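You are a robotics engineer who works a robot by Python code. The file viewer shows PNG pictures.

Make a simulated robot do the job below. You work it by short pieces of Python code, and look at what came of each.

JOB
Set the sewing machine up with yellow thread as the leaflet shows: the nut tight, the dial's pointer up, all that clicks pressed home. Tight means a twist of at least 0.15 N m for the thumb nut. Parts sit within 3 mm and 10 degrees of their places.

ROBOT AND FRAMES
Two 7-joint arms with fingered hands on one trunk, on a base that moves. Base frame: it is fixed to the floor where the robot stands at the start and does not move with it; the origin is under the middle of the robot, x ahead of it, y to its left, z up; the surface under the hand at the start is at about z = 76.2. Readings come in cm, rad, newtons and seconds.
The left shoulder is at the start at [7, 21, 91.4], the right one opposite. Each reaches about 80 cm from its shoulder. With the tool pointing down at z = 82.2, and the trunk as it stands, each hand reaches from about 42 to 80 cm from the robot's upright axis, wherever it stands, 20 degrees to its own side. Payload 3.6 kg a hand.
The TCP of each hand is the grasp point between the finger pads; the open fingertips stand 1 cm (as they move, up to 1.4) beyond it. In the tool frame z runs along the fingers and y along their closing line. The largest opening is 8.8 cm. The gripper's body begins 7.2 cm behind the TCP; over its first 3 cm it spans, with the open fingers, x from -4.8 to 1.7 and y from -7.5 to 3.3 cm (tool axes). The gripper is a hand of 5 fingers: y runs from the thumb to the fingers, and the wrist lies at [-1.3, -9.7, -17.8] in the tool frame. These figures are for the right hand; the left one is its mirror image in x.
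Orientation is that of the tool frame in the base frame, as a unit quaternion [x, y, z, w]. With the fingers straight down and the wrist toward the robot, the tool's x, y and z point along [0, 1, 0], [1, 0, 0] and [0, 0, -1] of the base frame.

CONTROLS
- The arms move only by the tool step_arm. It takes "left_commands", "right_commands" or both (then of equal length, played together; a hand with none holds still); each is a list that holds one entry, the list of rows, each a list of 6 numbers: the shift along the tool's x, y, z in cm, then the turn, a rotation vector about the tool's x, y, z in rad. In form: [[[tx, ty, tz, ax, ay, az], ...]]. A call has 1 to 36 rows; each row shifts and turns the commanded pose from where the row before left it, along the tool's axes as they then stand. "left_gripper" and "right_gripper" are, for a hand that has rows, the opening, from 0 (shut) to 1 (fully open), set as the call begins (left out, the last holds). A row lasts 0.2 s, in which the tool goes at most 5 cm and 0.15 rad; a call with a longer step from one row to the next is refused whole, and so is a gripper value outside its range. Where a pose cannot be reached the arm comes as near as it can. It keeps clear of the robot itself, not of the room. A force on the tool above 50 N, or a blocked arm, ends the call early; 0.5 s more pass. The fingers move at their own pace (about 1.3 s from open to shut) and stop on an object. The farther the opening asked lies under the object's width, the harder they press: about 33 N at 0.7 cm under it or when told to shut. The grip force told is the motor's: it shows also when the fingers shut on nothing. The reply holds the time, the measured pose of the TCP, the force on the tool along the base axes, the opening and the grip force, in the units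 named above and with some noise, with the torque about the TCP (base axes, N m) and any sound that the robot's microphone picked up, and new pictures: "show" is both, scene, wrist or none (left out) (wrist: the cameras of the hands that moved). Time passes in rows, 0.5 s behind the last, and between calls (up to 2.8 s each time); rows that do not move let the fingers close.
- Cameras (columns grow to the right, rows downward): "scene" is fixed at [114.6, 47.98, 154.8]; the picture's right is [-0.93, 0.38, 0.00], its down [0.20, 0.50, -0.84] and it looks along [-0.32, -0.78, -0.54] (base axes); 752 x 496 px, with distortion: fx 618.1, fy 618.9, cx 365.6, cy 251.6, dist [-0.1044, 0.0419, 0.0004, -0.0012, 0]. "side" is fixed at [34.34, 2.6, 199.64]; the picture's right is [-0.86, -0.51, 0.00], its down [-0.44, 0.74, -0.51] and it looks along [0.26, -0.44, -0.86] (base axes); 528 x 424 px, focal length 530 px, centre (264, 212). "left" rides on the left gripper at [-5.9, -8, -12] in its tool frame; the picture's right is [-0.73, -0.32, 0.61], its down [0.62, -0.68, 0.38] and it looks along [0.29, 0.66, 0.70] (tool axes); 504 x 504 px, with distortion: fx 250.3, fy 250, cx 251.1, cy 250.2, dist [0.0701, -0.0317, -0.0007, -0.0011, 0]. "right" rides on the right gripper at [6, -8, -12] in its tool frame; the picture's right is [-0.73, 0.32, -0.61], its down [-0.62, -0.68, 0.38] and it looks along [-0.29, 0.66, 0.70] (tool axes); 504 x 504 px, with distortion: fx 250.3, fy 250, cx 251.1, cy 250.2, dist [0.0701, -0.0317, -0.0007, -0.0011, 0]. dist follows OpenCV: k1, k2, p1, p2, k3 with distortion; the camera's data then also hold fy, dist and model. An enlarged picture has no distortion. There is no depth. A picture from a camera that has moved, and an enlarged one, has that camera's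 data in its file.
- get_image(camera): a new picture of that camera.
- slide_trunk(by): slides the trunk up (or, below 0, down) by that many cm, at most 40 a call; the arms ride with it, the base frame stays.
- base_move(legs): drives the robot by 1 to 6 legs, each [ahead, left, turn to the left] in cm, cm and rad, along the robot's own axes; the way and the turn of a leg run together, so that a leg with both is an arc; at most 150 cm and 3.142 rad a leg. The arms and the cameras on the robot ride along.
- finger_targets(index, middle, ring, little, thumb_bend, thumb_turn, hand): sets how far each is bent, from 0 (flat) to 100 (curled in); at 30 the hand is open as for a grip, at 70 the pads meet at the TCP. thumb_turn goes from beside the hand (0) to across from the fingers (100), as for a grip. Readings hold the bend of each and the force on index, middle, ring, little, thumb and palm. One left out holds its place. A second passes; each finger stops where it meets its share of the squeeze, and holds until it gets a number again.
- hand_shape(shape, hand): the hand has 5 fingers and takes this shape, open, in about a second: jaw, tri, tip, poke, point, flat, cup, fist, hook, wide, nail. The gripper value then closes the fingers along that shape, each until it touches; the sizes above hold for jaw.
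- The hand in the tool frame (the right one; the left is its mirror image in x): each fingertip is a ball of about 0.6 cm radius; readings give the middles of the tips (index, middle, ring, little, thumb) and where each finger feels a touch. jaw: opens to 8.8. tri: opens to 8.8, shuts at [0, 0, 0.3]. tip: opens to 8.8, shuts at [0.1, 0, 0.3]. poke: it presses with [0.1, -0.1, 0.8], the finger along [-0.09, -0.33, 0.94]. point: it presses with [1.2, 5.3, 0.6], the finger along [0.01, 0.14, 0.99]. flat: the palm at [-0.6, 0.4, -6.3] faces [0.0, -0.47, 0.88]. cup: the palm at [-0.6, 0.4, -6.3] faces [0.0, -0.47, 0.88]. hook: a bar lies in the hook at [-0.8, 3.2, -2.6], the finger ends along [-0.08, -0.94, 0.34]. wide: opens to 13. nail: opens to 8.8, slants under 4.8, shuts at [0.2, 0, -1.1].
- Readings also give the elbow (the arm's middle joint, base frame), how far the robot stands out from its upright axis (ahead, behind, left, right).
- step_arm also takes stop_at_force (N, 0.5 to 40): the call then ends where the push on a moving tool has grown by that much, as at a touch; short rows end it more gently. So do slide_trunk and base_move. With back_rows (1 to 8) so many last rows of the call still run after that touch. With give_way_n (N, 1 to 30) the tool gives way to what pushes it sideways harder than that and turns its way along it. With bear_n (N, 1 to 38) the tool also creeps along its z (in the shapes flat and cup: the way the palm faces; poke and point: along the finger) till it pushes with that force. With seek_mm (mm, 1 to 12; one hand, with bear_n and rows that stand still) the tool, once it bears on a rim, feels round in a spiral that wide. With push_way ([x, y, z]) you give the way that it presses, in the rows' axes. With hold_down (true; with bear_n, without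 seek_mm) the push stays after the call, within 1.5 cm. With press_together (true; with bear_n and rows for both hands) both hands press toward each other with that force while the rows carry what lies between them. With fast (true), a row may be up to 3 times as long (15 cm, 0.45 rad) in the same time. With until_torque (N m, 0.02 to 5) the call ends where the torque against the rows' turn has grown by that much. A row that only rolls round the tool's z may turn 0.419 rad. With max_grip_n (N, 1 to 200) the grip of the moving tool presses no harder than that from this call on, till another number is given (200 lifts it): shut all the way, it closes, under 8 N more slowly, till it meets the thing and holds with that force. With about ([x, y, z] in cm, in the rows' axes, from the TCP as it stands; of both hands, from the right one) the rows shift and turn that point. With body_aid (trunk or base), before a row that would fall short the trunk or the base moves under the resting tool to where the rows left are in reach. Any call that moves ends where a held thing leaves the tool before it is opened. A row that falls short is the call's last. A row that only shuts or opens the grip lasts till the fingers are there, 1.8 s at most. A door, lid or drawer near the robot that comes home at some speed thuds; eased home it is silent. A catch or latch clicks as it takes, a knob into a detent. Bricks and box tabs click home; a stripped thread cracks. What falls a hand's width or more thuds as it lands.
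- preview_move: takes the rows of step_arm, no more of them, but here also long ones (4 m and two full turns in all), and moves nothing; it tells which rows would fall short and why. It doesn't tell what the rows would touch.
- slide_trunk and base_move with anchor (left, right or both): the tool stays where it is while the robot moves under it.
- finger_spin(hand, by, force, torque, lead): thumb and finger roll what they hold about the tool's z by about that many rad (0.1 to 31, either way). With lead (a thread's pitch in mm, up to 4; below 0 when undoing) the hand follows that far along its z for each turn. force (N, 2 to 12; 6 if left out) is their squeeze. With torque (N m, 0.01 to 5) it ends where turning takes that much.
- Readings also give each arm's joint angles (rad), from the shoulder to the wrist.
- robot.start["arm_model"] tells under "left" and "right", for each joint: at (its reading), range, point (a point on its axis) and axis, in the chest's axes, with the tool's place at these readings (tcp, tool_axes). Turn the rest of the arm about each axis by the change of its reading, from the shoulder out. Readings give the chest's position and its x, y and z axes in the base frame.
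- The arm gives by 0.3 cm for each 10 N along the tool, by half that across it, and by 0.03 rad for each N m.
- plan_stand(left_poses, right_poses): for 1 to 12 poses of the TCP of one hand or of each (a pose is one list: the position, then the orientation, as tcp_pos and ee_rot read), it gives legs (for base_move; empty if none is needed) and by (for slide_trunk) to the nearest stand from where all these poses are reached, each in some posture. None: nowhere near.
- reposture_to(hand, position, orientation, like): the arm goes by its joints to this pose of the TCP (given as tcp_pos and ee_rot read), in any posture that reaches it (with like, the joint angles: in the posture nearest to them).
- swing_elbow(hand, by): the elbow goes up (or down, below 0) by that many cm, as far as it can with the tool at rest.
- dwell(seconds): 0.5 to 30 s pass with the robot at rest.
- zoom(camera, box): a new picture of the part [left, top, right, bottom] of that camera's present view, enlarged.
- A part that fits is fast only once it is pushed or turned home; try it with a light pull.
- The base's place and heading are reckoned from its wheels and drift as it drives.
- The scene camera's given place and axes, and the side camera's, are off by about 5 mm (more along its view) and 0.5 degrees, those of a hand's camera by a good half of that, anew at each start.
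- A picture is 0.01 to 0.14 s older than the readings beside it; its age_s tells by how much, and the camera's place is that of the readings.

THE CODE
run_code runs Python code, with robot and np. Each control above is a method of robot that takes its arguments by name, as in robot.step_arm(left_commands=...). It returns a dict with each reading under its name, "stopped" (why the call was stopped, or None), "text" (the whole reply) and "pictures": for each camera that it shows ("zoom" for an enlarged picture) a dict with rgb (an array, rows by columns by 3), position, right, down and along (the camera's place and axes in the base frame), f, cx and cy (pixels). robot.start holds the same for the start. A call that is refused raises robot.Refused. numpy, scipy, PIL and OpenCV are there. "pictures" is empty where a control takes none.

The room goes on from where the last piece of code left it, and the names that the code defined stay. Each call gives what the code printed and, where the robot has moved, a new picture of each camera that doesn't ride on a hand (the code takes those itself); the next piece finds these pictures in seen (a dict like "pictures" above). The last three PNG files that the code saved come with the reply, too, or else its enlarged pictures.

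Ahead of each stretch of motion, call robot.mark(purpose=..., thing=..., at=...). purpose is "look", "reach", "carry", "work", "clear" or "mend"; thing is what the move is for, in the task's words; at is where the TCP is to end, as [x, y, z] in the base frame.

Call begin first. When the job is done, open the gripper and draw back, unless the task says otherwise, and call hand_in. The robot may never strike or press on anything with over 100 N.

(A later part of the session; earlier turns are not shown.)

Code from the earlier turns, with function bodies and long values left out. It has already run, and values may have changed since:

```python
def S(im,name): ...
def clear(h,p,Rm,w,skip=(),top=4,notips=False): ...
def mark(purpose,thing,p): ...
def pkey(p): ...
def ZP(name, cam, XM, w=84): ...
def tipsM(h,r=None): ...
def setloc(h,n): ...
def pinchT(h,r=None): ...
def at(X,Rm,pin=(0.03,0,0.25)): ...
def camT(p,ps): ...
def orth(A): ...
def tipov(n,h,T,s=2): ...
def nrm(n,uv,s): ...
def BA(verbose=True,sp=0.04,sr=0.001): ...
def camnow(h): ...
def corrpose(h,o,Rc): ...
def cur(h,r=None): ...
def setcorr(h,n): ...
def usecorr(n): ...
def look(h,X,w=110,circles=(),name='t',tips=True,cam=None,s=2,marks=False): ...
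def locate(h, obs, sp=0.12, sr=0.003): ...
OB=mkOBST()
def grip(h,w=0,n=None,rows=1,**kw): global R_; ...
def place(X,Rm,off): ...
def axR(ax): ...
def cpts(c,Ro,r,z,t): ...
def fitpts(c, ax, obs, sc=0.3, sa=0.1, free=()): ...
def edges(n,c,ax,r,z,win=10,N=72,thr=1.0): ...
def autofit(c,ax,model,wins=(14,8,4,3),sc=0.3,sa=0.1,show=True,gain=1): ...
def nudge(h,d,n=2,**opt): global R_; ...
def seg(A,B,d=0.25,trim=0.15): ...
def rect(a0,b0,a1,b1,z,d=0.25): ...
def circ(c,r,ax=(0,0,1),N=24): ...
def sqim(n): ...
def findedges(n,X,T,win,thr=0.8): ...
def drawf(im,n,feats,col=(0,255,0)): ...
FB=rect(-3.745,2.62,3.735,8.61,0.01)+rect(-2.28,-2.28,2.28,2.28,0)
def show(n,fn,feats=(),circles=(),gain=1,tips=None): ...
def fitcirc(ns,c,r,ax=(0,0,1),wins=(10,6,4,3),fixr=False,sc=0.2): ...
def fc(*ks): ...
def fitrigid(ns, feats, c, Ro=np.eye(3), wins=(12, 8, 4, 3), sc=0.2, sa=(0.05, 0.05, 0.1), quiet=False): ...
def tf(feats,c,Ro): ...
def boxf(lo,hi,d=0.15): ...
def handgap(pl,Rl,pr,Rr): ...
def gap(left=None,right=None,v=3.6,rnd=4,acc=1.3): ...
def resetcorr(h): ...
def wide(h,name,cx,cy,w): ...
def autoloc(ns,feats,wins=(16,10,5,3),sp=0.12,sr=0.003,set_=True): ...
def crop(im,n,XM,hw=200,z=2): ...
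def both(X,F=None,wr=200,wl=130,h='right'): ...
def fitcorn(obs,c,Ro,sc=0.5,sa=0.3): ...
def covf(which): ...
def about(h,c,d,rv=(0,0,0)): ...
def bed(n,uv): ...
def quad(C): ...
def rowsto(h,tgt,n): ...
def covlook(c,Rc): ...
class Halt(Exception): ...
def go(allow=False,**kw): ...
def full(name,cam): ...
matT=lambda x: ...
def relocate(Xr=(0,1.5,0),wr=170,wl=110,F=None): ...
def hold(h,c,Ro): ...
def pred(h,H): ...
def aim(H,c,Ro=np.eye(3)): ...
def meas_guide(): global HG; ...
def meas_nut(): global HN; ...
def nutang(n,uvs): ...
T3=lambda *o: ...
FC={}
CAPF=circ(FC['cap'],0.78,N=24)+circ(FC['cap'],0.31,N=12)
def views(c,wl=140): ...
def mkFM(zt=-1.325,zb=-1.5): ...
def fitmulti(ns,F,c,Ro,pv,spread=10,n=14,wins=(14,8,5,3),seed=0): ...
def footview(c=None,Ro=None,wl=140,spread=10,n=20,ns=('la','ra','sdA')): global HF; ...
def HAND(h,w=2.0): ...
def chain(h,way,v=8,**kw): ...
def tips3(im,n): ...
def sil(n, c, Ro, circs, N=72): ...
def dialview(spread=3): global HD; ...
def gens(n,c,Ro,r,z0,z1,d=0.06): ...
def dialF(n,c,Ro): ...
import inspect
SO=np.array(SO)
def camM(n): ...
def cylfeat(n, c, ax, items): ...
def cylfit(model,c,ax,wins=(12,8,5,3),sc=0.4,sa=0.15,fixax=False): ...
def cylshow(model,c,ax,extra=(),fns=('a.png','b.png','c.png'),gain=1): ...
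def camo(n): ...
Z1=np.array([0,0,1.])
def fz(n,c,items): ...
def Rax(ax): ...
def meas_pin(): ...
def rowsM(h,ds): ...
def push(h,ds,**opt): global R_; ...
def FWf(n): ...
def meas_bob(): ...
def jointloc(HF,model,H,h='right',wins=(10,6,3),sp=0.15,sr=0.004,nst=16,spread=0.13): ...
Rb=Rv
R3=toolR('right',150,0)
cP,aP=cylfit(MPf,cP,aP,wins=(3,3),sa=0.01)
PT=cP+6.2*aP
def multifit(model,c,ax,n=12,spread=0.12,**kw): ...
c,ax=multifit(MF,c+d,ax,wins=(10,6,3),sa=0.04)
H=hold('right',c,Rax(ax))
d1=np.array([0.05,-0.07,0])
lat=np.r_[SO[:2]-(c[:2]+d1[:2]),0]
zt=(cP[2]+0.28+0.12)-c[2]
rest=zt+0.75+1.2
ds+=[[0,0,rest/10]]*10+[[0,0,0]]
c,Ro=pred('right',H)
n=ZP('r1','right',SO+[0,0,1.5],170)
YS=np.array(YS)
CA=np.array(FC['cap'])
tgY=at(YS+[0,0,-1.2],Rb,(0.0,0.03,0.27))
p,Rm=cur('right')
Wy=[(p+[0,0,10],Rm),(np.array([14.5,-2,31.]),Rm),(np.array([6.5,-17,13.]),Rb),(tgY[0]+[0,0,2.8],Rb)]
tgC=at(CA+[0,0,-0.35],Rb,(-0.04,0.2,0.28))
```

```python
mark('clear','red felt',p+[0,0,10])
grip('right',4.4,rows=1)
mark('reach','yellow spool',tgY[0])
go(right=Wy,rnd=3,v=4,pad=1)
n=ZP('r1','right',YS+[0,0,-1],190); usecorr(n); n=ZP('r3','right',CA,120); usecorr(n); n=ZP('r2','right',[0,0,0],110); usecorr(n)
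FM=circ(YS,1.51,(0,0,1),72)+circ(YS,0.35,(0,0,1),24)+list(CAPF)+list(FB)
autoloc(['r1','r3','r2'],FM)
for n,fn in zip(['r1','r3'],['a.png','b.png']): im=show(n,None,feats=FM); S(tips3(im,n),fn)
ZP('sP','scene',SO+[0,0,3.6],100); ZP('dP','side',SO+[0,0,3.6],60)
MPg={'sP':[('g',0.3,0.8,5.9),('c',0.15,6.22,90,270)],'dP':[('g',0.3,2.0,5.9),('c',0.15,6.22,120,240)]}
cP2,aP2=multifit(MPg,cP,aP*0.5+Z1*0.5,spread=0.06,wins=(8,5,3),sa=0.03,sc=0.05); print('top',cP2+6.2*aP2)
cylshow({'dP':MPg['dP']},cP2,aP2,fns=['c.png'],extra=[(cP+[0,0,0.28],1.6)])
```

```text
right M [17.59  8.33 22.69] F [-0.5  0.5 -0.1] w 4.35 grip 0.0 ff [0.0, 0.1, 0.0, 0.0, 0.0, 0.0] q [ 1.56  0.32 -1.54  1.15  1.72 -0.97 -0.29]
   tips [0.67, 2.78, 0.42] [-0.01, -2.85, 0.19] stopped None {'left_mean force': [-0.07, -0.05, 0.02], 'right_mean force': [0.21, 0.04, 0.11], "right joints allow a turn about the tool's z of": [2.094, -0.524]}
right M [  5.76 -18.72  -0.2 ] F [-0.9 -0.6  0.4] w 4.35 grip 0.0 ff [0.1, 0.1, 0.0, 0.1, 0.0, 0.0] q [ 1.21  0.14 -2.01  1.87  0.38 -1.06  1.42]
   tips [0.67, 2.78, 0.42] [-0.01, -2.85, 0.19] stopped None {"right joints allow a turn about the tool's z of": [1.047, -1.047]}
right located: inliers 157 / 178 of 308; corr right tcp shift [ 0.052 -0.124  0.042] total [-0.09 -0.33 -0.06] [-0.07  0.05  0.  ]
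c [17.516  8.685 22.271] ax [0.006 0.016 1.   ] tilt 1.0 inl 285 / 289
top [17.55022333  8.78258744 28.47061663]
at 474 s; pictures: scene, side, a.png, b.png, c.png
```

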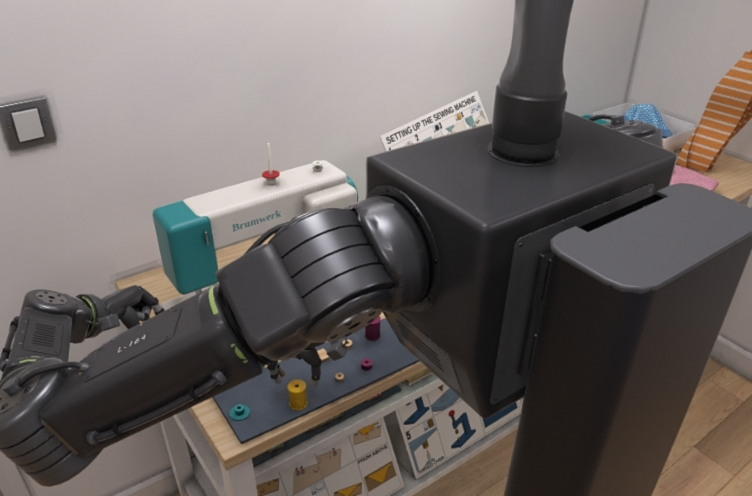

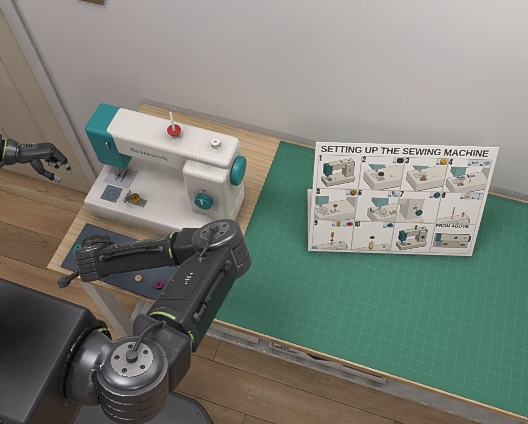

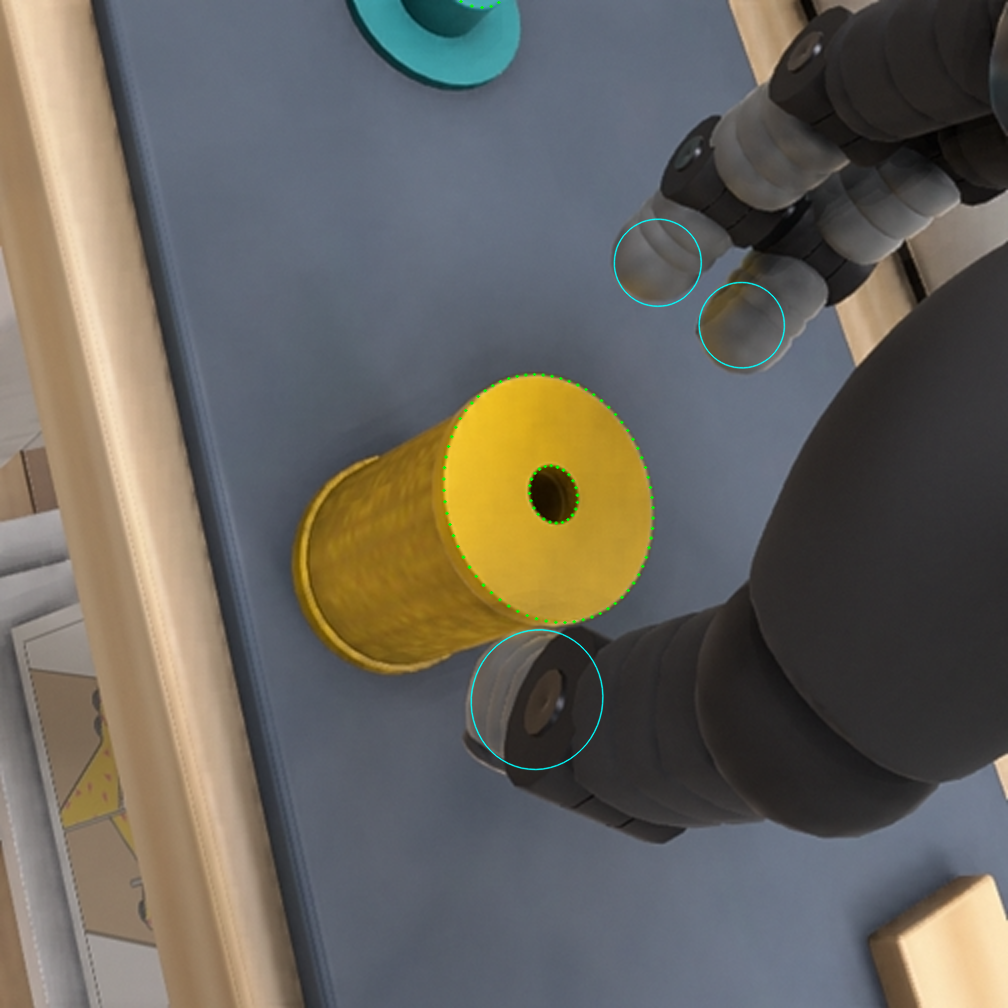

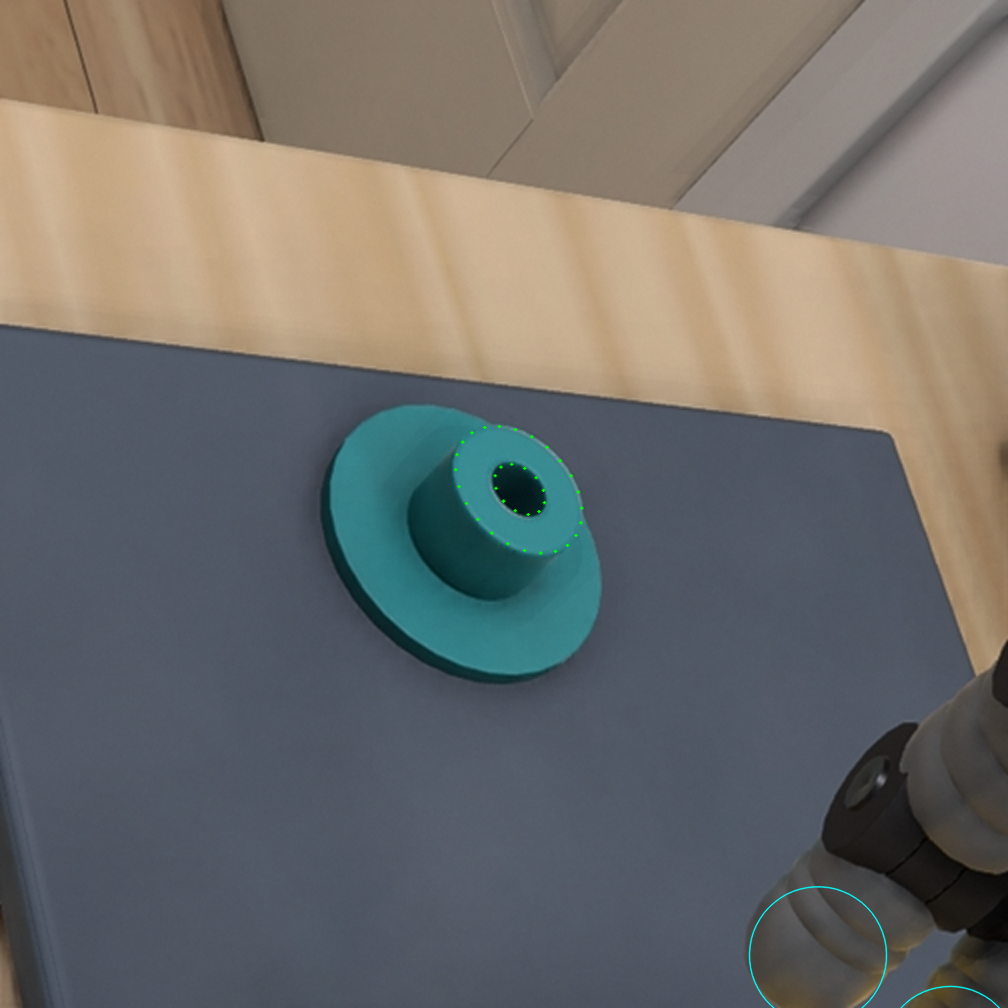

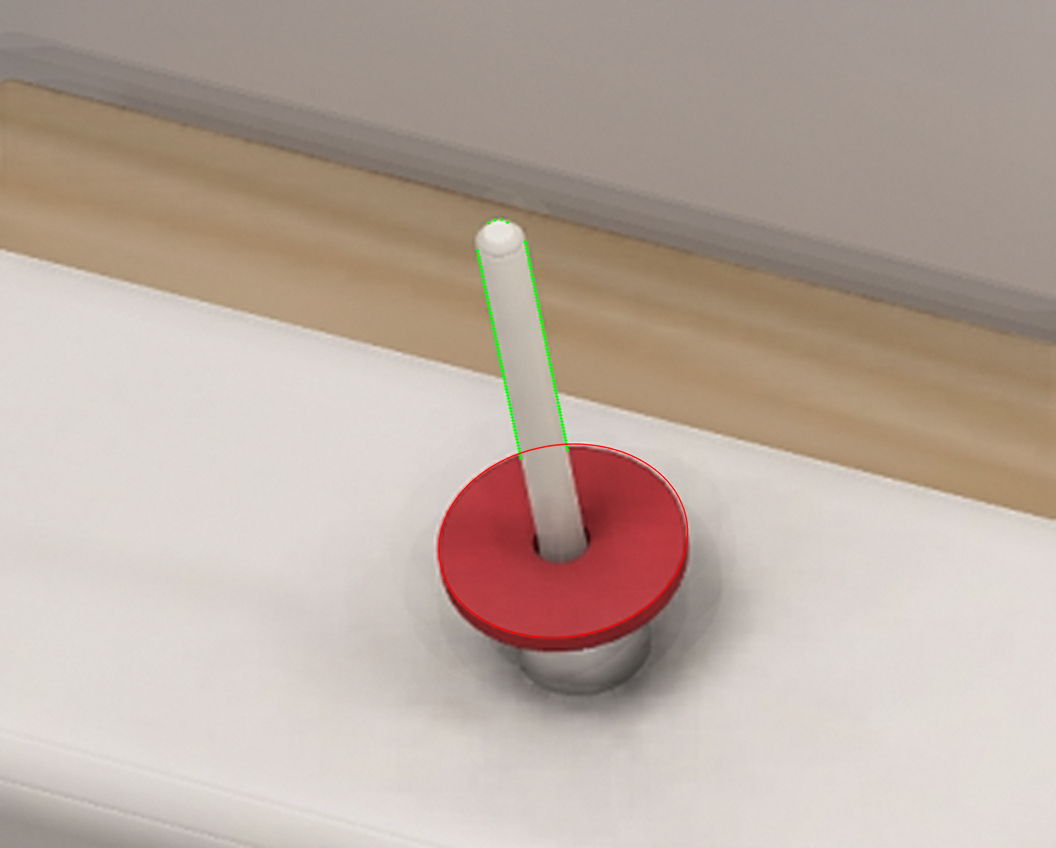

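```python
cP,aP=cP2,aP2; PT=cP+6.2*aP
mark('reach','yellow spool',tgY[0])
go(right=[tgY],rw=4.0,v=0.8,pad=1,opt=dict(stop_at_force=2.5),allow=True)
n=ZP('r1','right',YS+[0,0,-1],190); usecorr(n); n=ZP('r3','right',CA,120); usecorr(n)
autoloc(['r1','r3'],FM)
p,Rm=cur('right'); e=Rm.T@(YS-p); print('spool top in tool',e.round(2))
assert abs(e[0])<0.2 and abs(e[1])<0.25
grip('right',0,n=7.5,rows=2)
n=ZP('r1','right',YS+[0,0,-1],190); usecorr(n); show('r1','a.png',circles=[(YS,1.51)])
ZP('s1','scene',YS+[0,0,-1.5],80); show('s1','b.png',circles=[(YS,1.51)])
```

```text
right M [  5.83 -19.04  -2.76] F [-0.4 -0.9  0. ] w 3.97 grip 0.1 ff [0.0, 0.0, 0.0, 0.0, 0.2, 0.0] q [ 1.17  0.12 -2.04  1.8   0.33 -1.02  1.44]
   tips [0.74, 2.57, 0.46] [-0.01, -2.62, 0.24] stopped None {"right joints allow a turn about the tool's z of": [1.047, -1.047]}
right located: inliers 90 / 109 of 308; corr right tcp shift [-0.023  0.128  0.021] total [-0.11 -0.21 -0.04] [-0.04  0.03  0.02]
spool top in tool [-0.01  0.09 -0.78]
right M [  5.81 -18.92  -2.72] F [-1.5 -0.6  0.7] w 2.01 grip 5.8 ff [3.8, 1.9, 0.0, 0.1, 5.6, 0.0] q [ 1.17  0.12 -2.04  1.8   0.33 -1.02  1.44]
   tips [0.83, 1.46, 0.46] [0.03, -1.99, 0.32] stopped None {'left_mean force': [0.14, 0.13, 0.05], 'right_mean force': [0.2, 0.0, 0.46], 'right_touch': [[0.66, 1.24, 0.43], [-0.7, 1.3, 0.3], None, None, [-0.07, -1.59, 0.34]], "right joints allow a turn about the tool's z of": [1.047, -1.047]}
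at 478 s; pictures: scene, side, a.png, b.png
```

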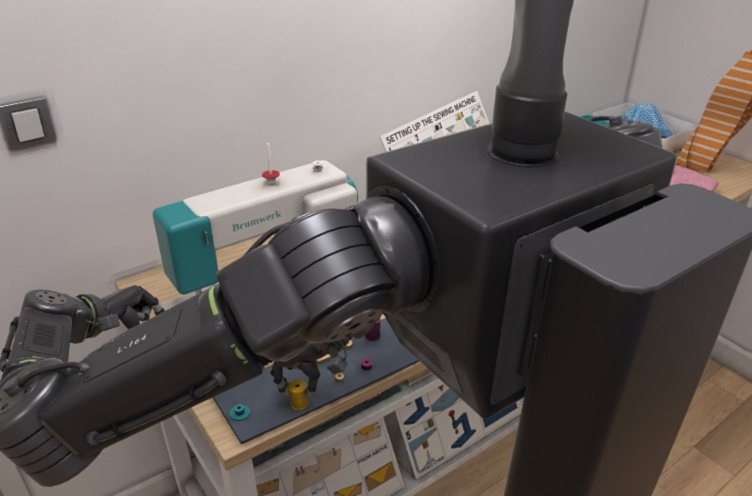

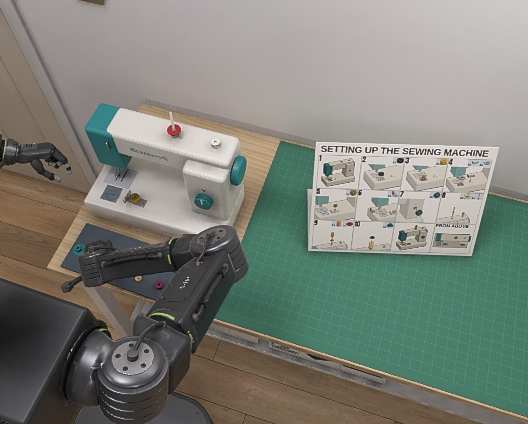

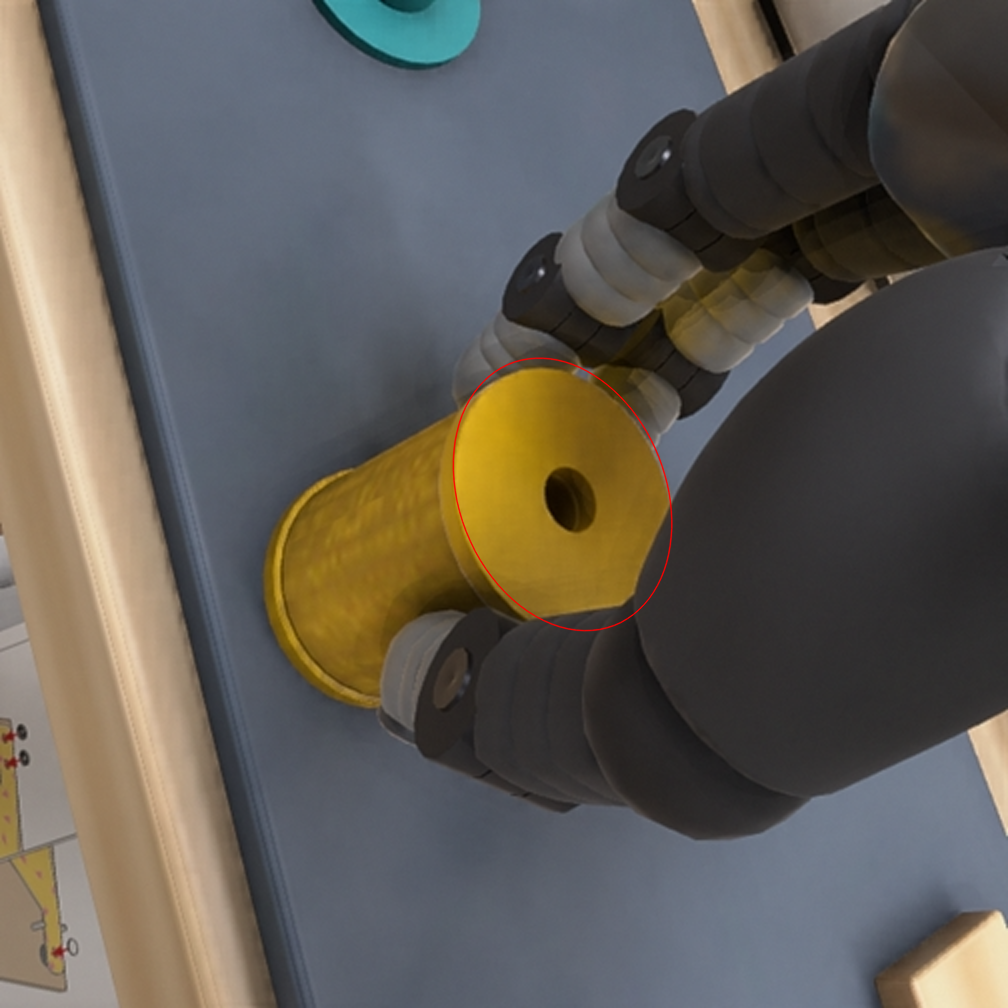

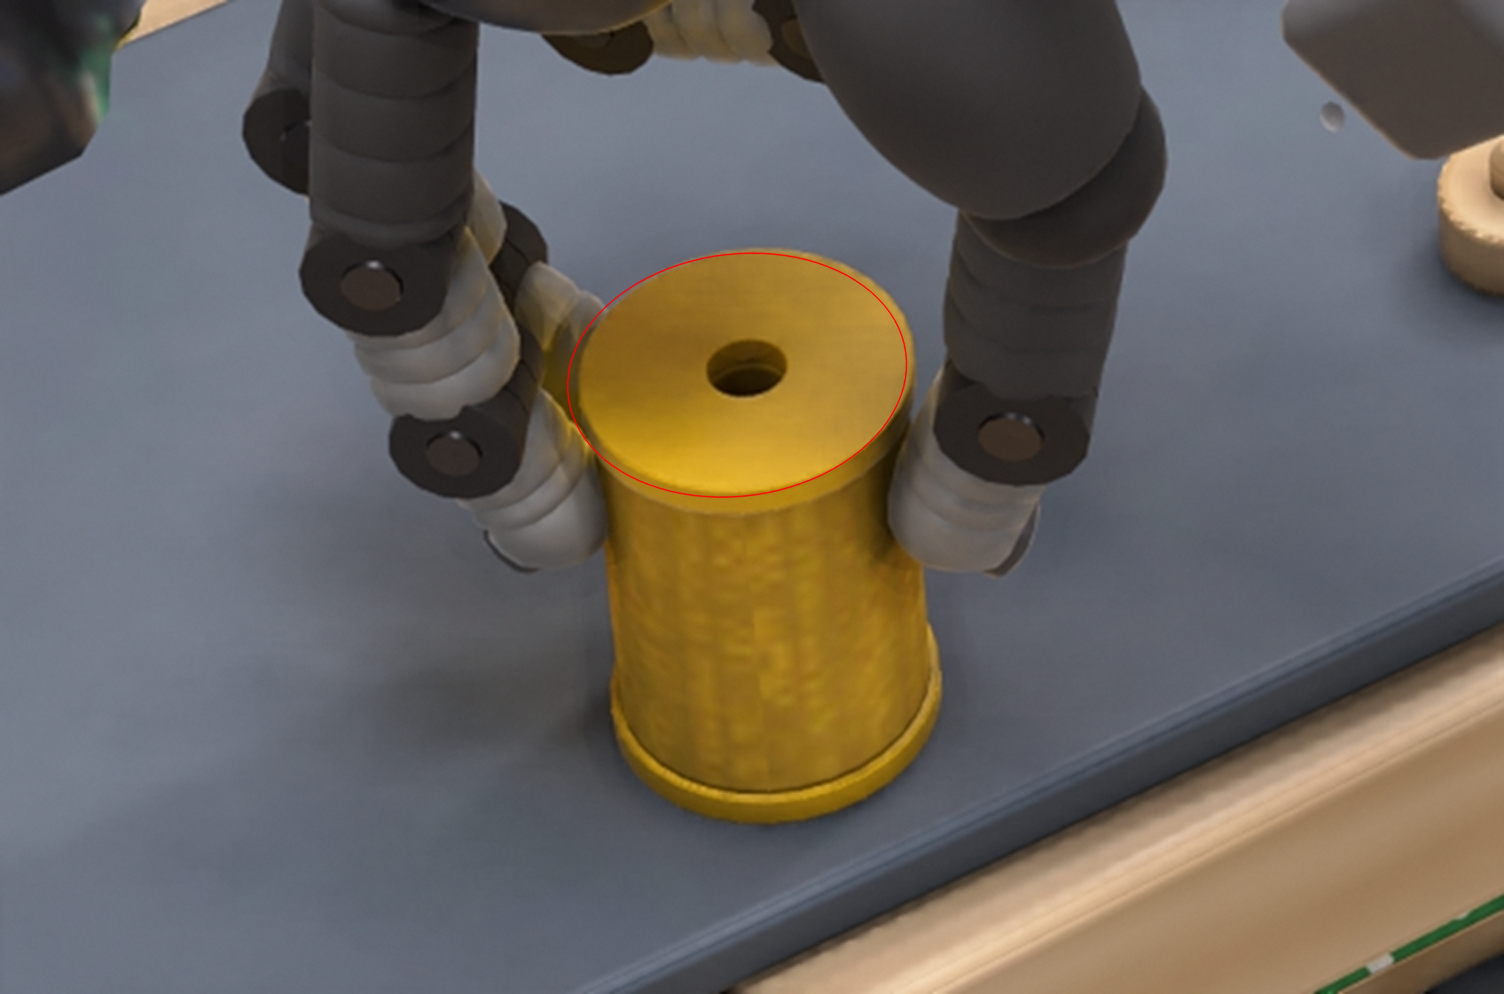

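```python
OB.pop('yspool')
p,Rm=cur('right')
H=(np.array([0.0,0.0,-0.8]),Rm.T)
tgT=at(PT+[-0.12,-0.25,4.26+0.8],R3,H[0])
Wy=[(p+[0,0.5,8],Rm),(np.array([15.5,-5,33.]),R3),(tgT[0]+[0,-1.5,2.0],R3),tgT]
mark('carry','yellow spool',tgT[0])
go(right=Wy,rnd=4,v=3.6,acc=1.0,pad=1,rw=0,opt=dict(max_grip_n=10))
n=ZP('r1','right',PT+[0,0,2.5],190); usecorr(n); show(n,'a.png',circles=[(PT,0.15)])
ZP('s2','scene',PT+[0,0,2.3],85); show('s2','b.png',circles=[(PT,0.15)])
ZP('d1','side',PT+[0,0,1],60); show('d1','c.png',circles=[(PT,0.15)])
```

```text
right M [17.46  8.52 32.58] F [ 0.6 -0.  -1.1] w 2.02 grip 9.9 ff [5.4, 3.7, 0.0, 0.0, 8.9, 0.1] q [ 1.74  0.29 -1.53  1.06  1.87 -1.1  -0.31]
   tips [0.83, 1.44, 0.39] [0.02, -1.88, 0.33] stopped None {'right_touch': [[0.62, 1.11, 0.34], [-0.73, 1.22, 0.28], None, None, [0.05, -1.5, 0.27]], "right joints allow a turn about the tool's z of": [1.92, -0.524]}
at 482 s; pictures: scene, side, a.png, b.png, c.png
```

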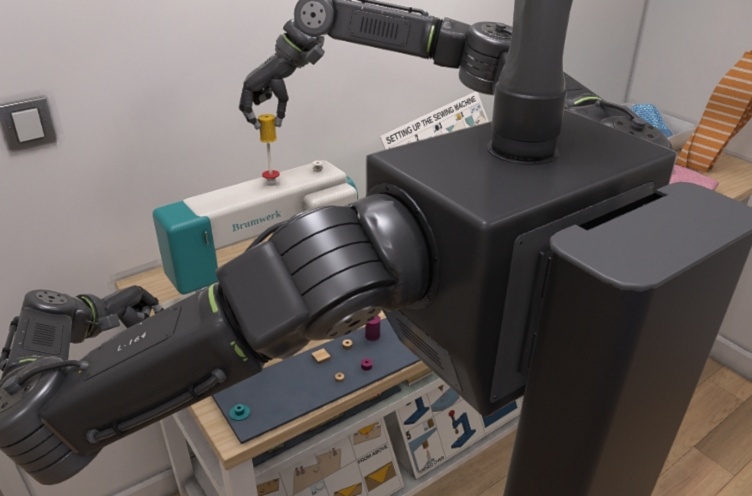

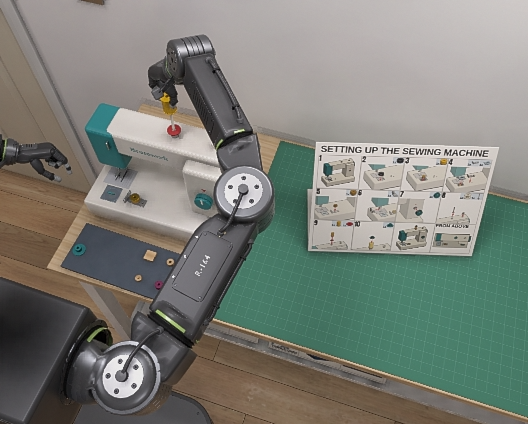

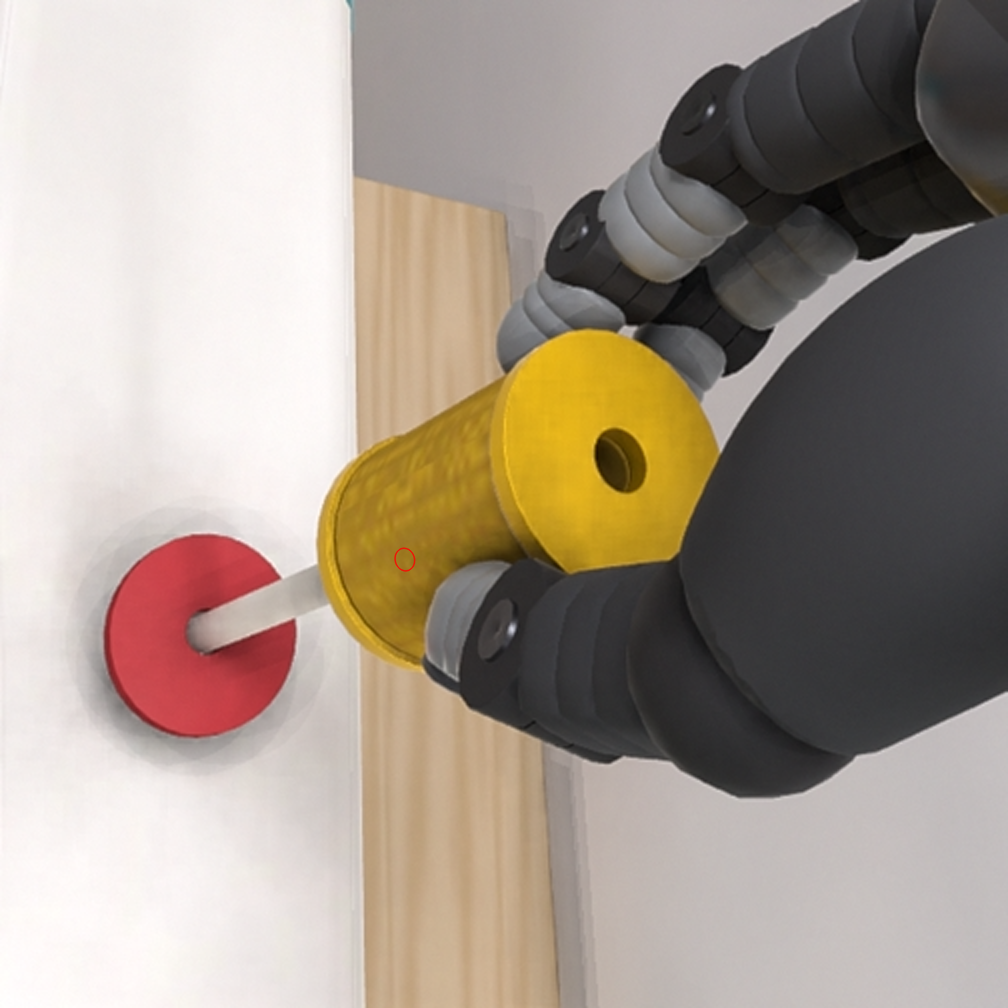

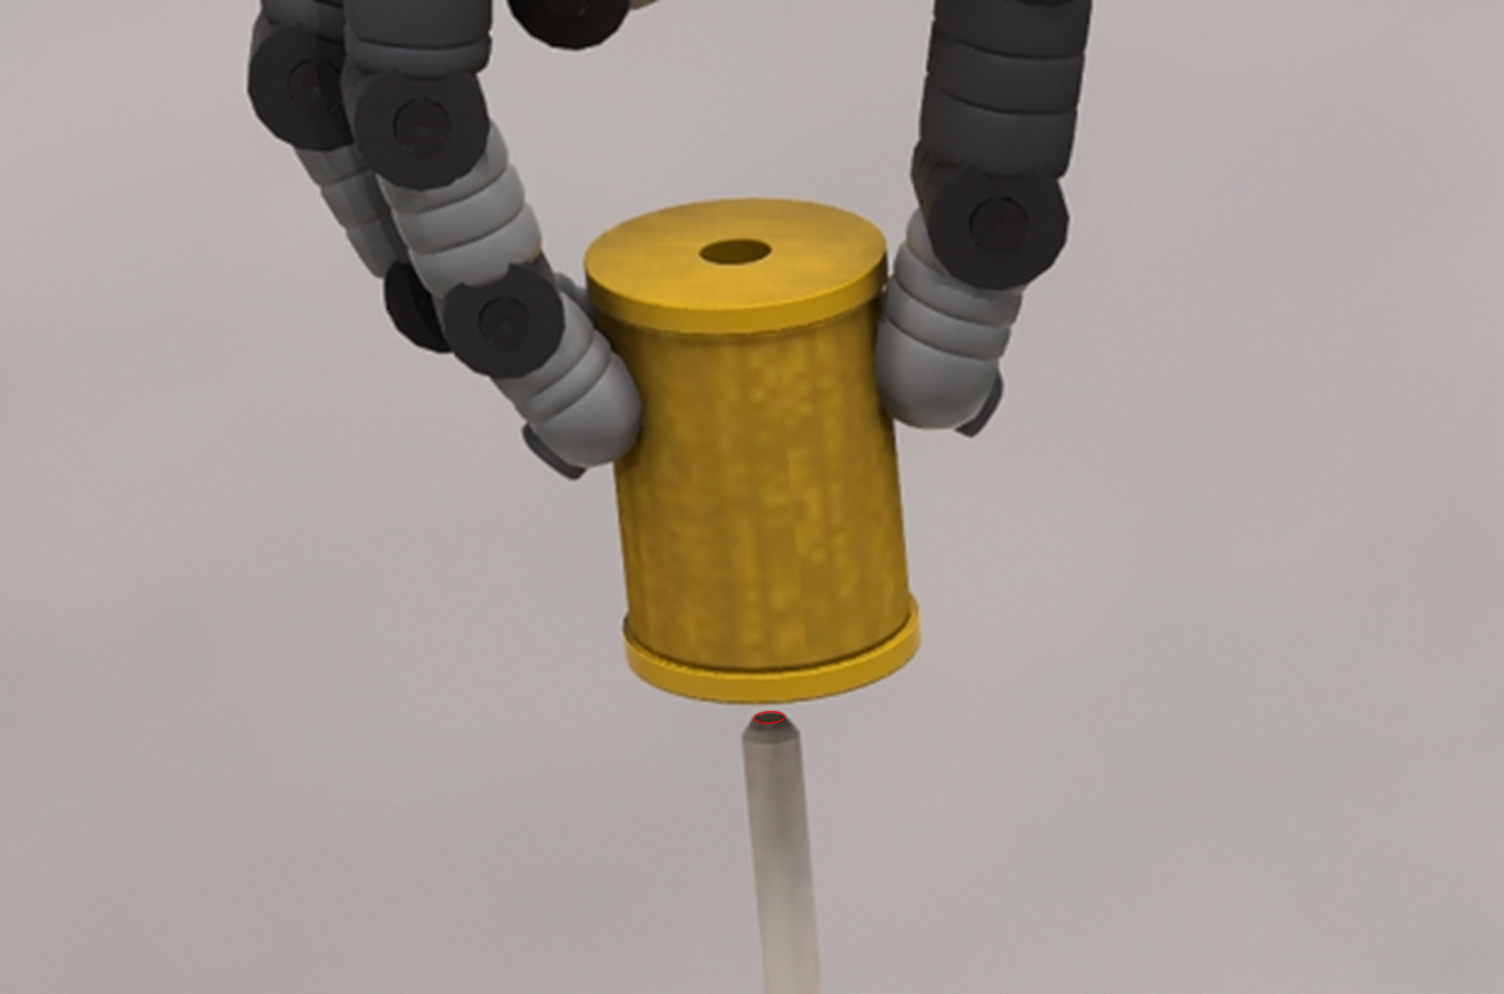

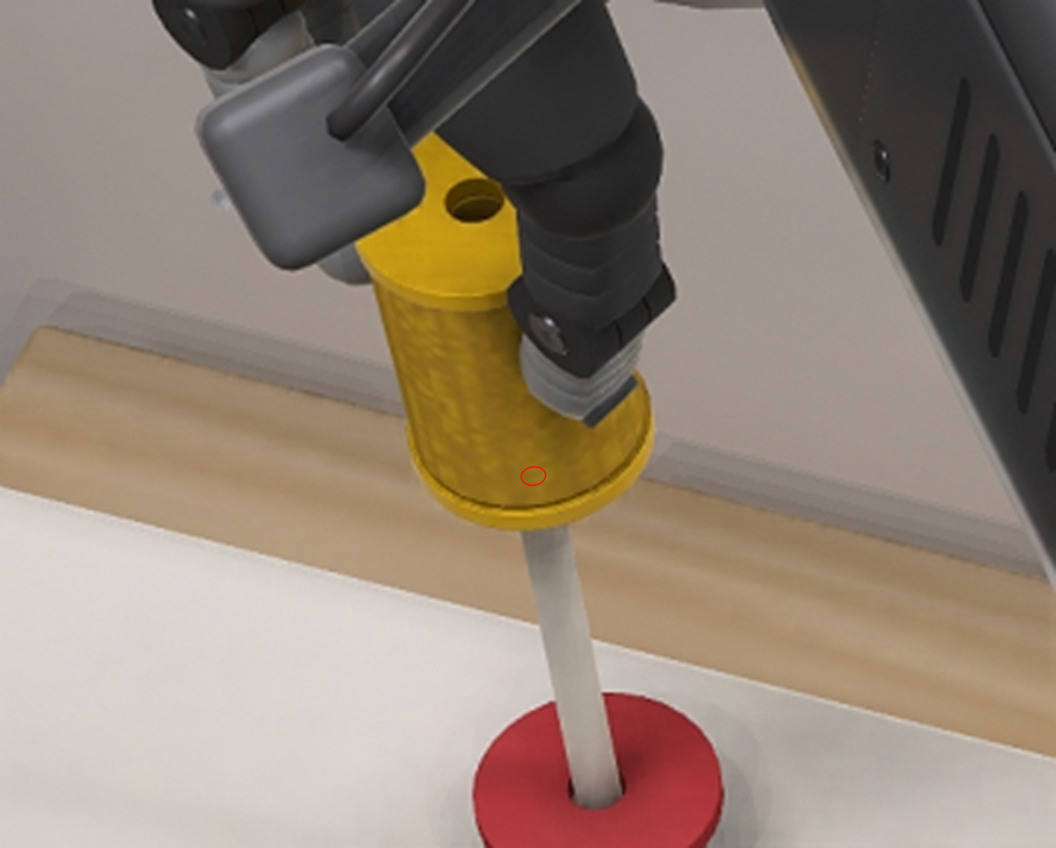

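```python
c0,e=T3(('s2',(735,251)),('d1',(474,200))); print(c0,e)
MY={'s2':[('c',1.5,0,90,270),('c',1.5,-4.24,-85,85),('c',0.35,0,-180,180),('g',1.42,-3.8,-2.2)],
    'd1':[('c',1.5,-4.24,-90,95),('c',0.35,0,-180,180),('g',1.42,-3.8,-1.2,(-1,)),('c',1.5,-0.25,-80,10)]}
c,ax=multifit(MY,c0,Z1,n=8,spread=0.05,wins=(12,8,5,3),sa=0.05)
cylshow(MY,c,ax,extra=[(PT,0.15)]); print('bottom - PT',(c-4.24*ax-PT).round(3))
```

```text
[17.616  8.749 33.435] [0.01 0.01]
c [17.635  8.714 33.472] ax [-0.007 -0.025  1.   ] tilt 1.5 inl 231 / 254
bottom - PT [0.115 0.037 0.763]
at 482 s; pictures: a.png, b.png
```

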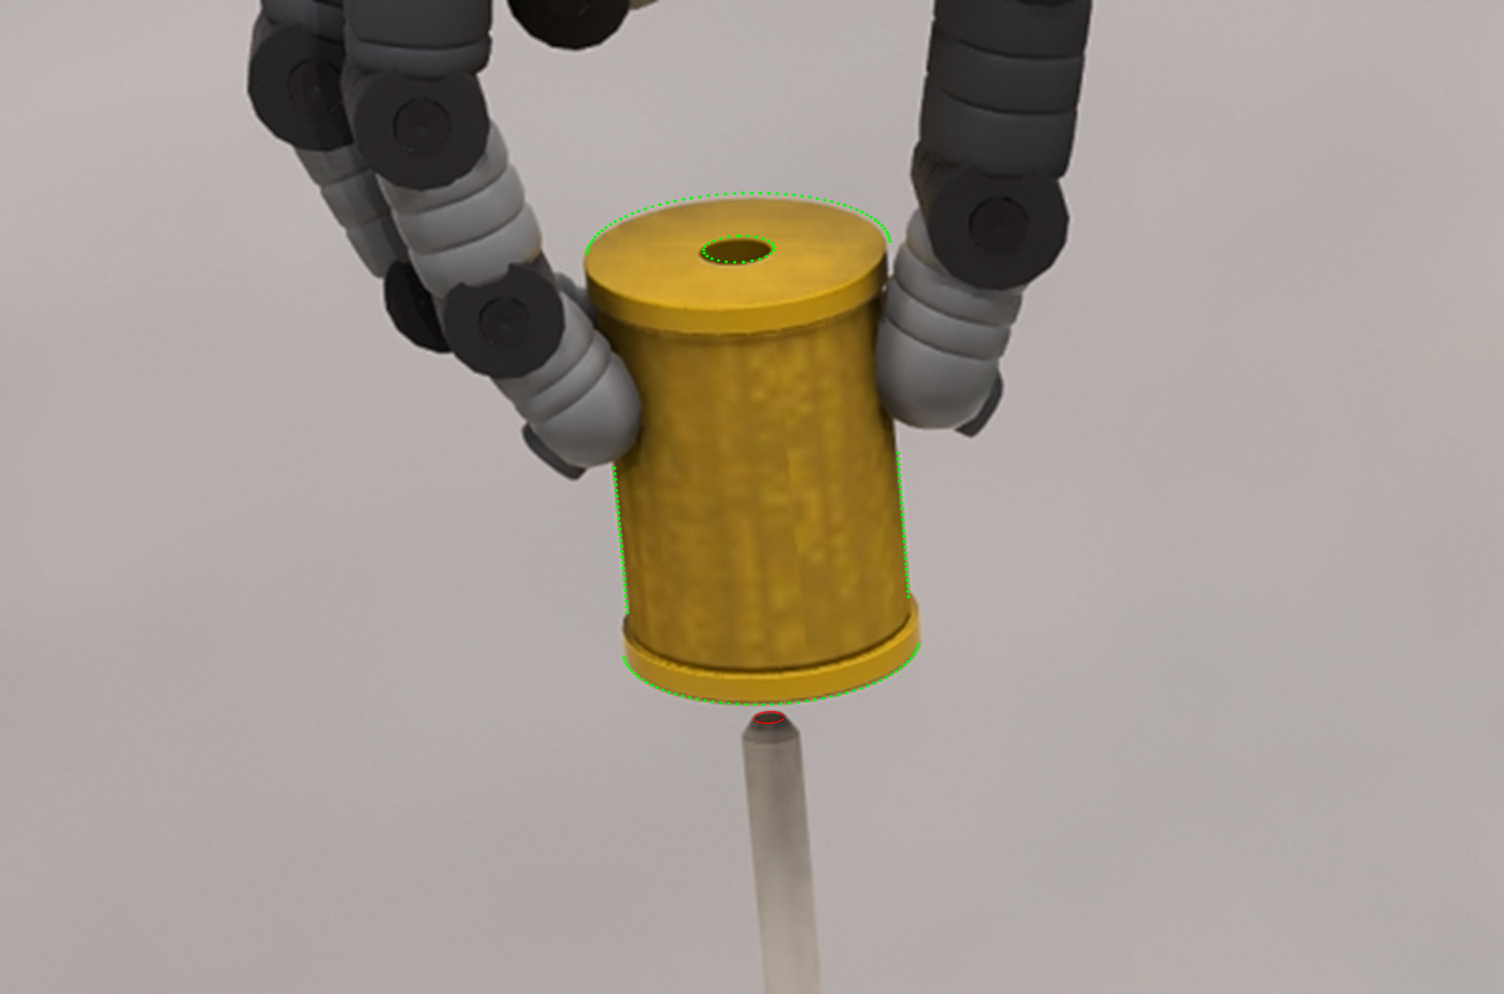

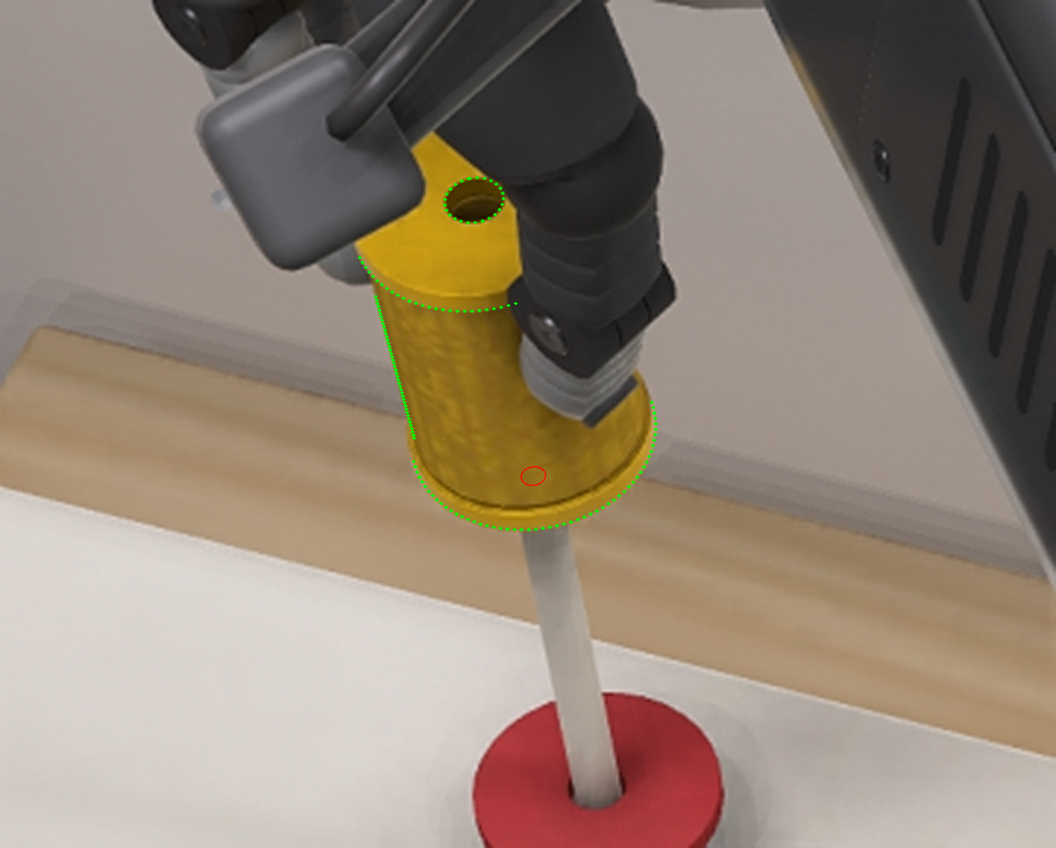

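```python
HY=4.19
MY={'s2':[('c',1.5,-0.01,90,270),('c',1.5,-HY,-85,85),('c',0.35,0,-180,180),('g',1.42,-3.8,-2.2)],
    'd1':[('c',1.5,-HY,-90,95),('c',0.35,0,-180,180),('g',1.42,-3.8,-1.2,(-1,)),('c',1.5,-0.25,-80,10)]}
c,ax=cylfit(MY,c0,ax,wins=(5,3,3),sa=0.05); print('bottom - PT',(c-HY*ax-PT).round(3))
H=hold('right',c,Rax(ax))
tg=aim(H,PT+[0,0,HY+0.15])
mark('carry','yellow spool',tg[0])
go(right=[tg],v=0.3,pad=1)
ZP('s2','scene',PT+[0,0,2.0],85); ZP('d1','side',PT+[0,0,1],60)
c,Ro=pred('right',H)
c,ax=multifit(MY,c,Ro[:,2],n=12,spread=0.1,wins=(10,6,3),sa=0.03)
cylshow(MY,c,ax,extra=[(PT,0.15)]); print('bottom - PT',(c-HY*ax-PT).round(3))
```

```text
c [17.612  8.745 33.423] ax [-0.015 -0.015  1.   ] tilt 1.2 inl 294 / 315
bottom - PT [0.123 0.024 0.763]
right M [17.49  8.76 32.06] F [ 0.4  0.1 -1.4] w 2.02 grip 10.0 ff [5.4, 3.6, 0.0, 0.0, 8.8, 0.0] q [ 1.73  0.3  -1.53  1.06  1.87 -1.1  -0.32]
   tips [0.83, 1.44, 0.39] [0.02, -1.88, 0.33] stopped None {'right_touch': [[0.65, 1.06, 0.15], [-0.68, 1.18, 0.33], None, None, [0.0, -1.49, 0.38]], "right joints allow a turn about the tool's z of": [1.92, -0.349]}
c [17.744  8.951 32.752] ax [0.002 0.005 1.   ] tilt 0.3 inl 237 / 253
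bottom - PT [0.184 0.147 0.092]
at 483 s; pictures: scene, side, a.png, b.png
```

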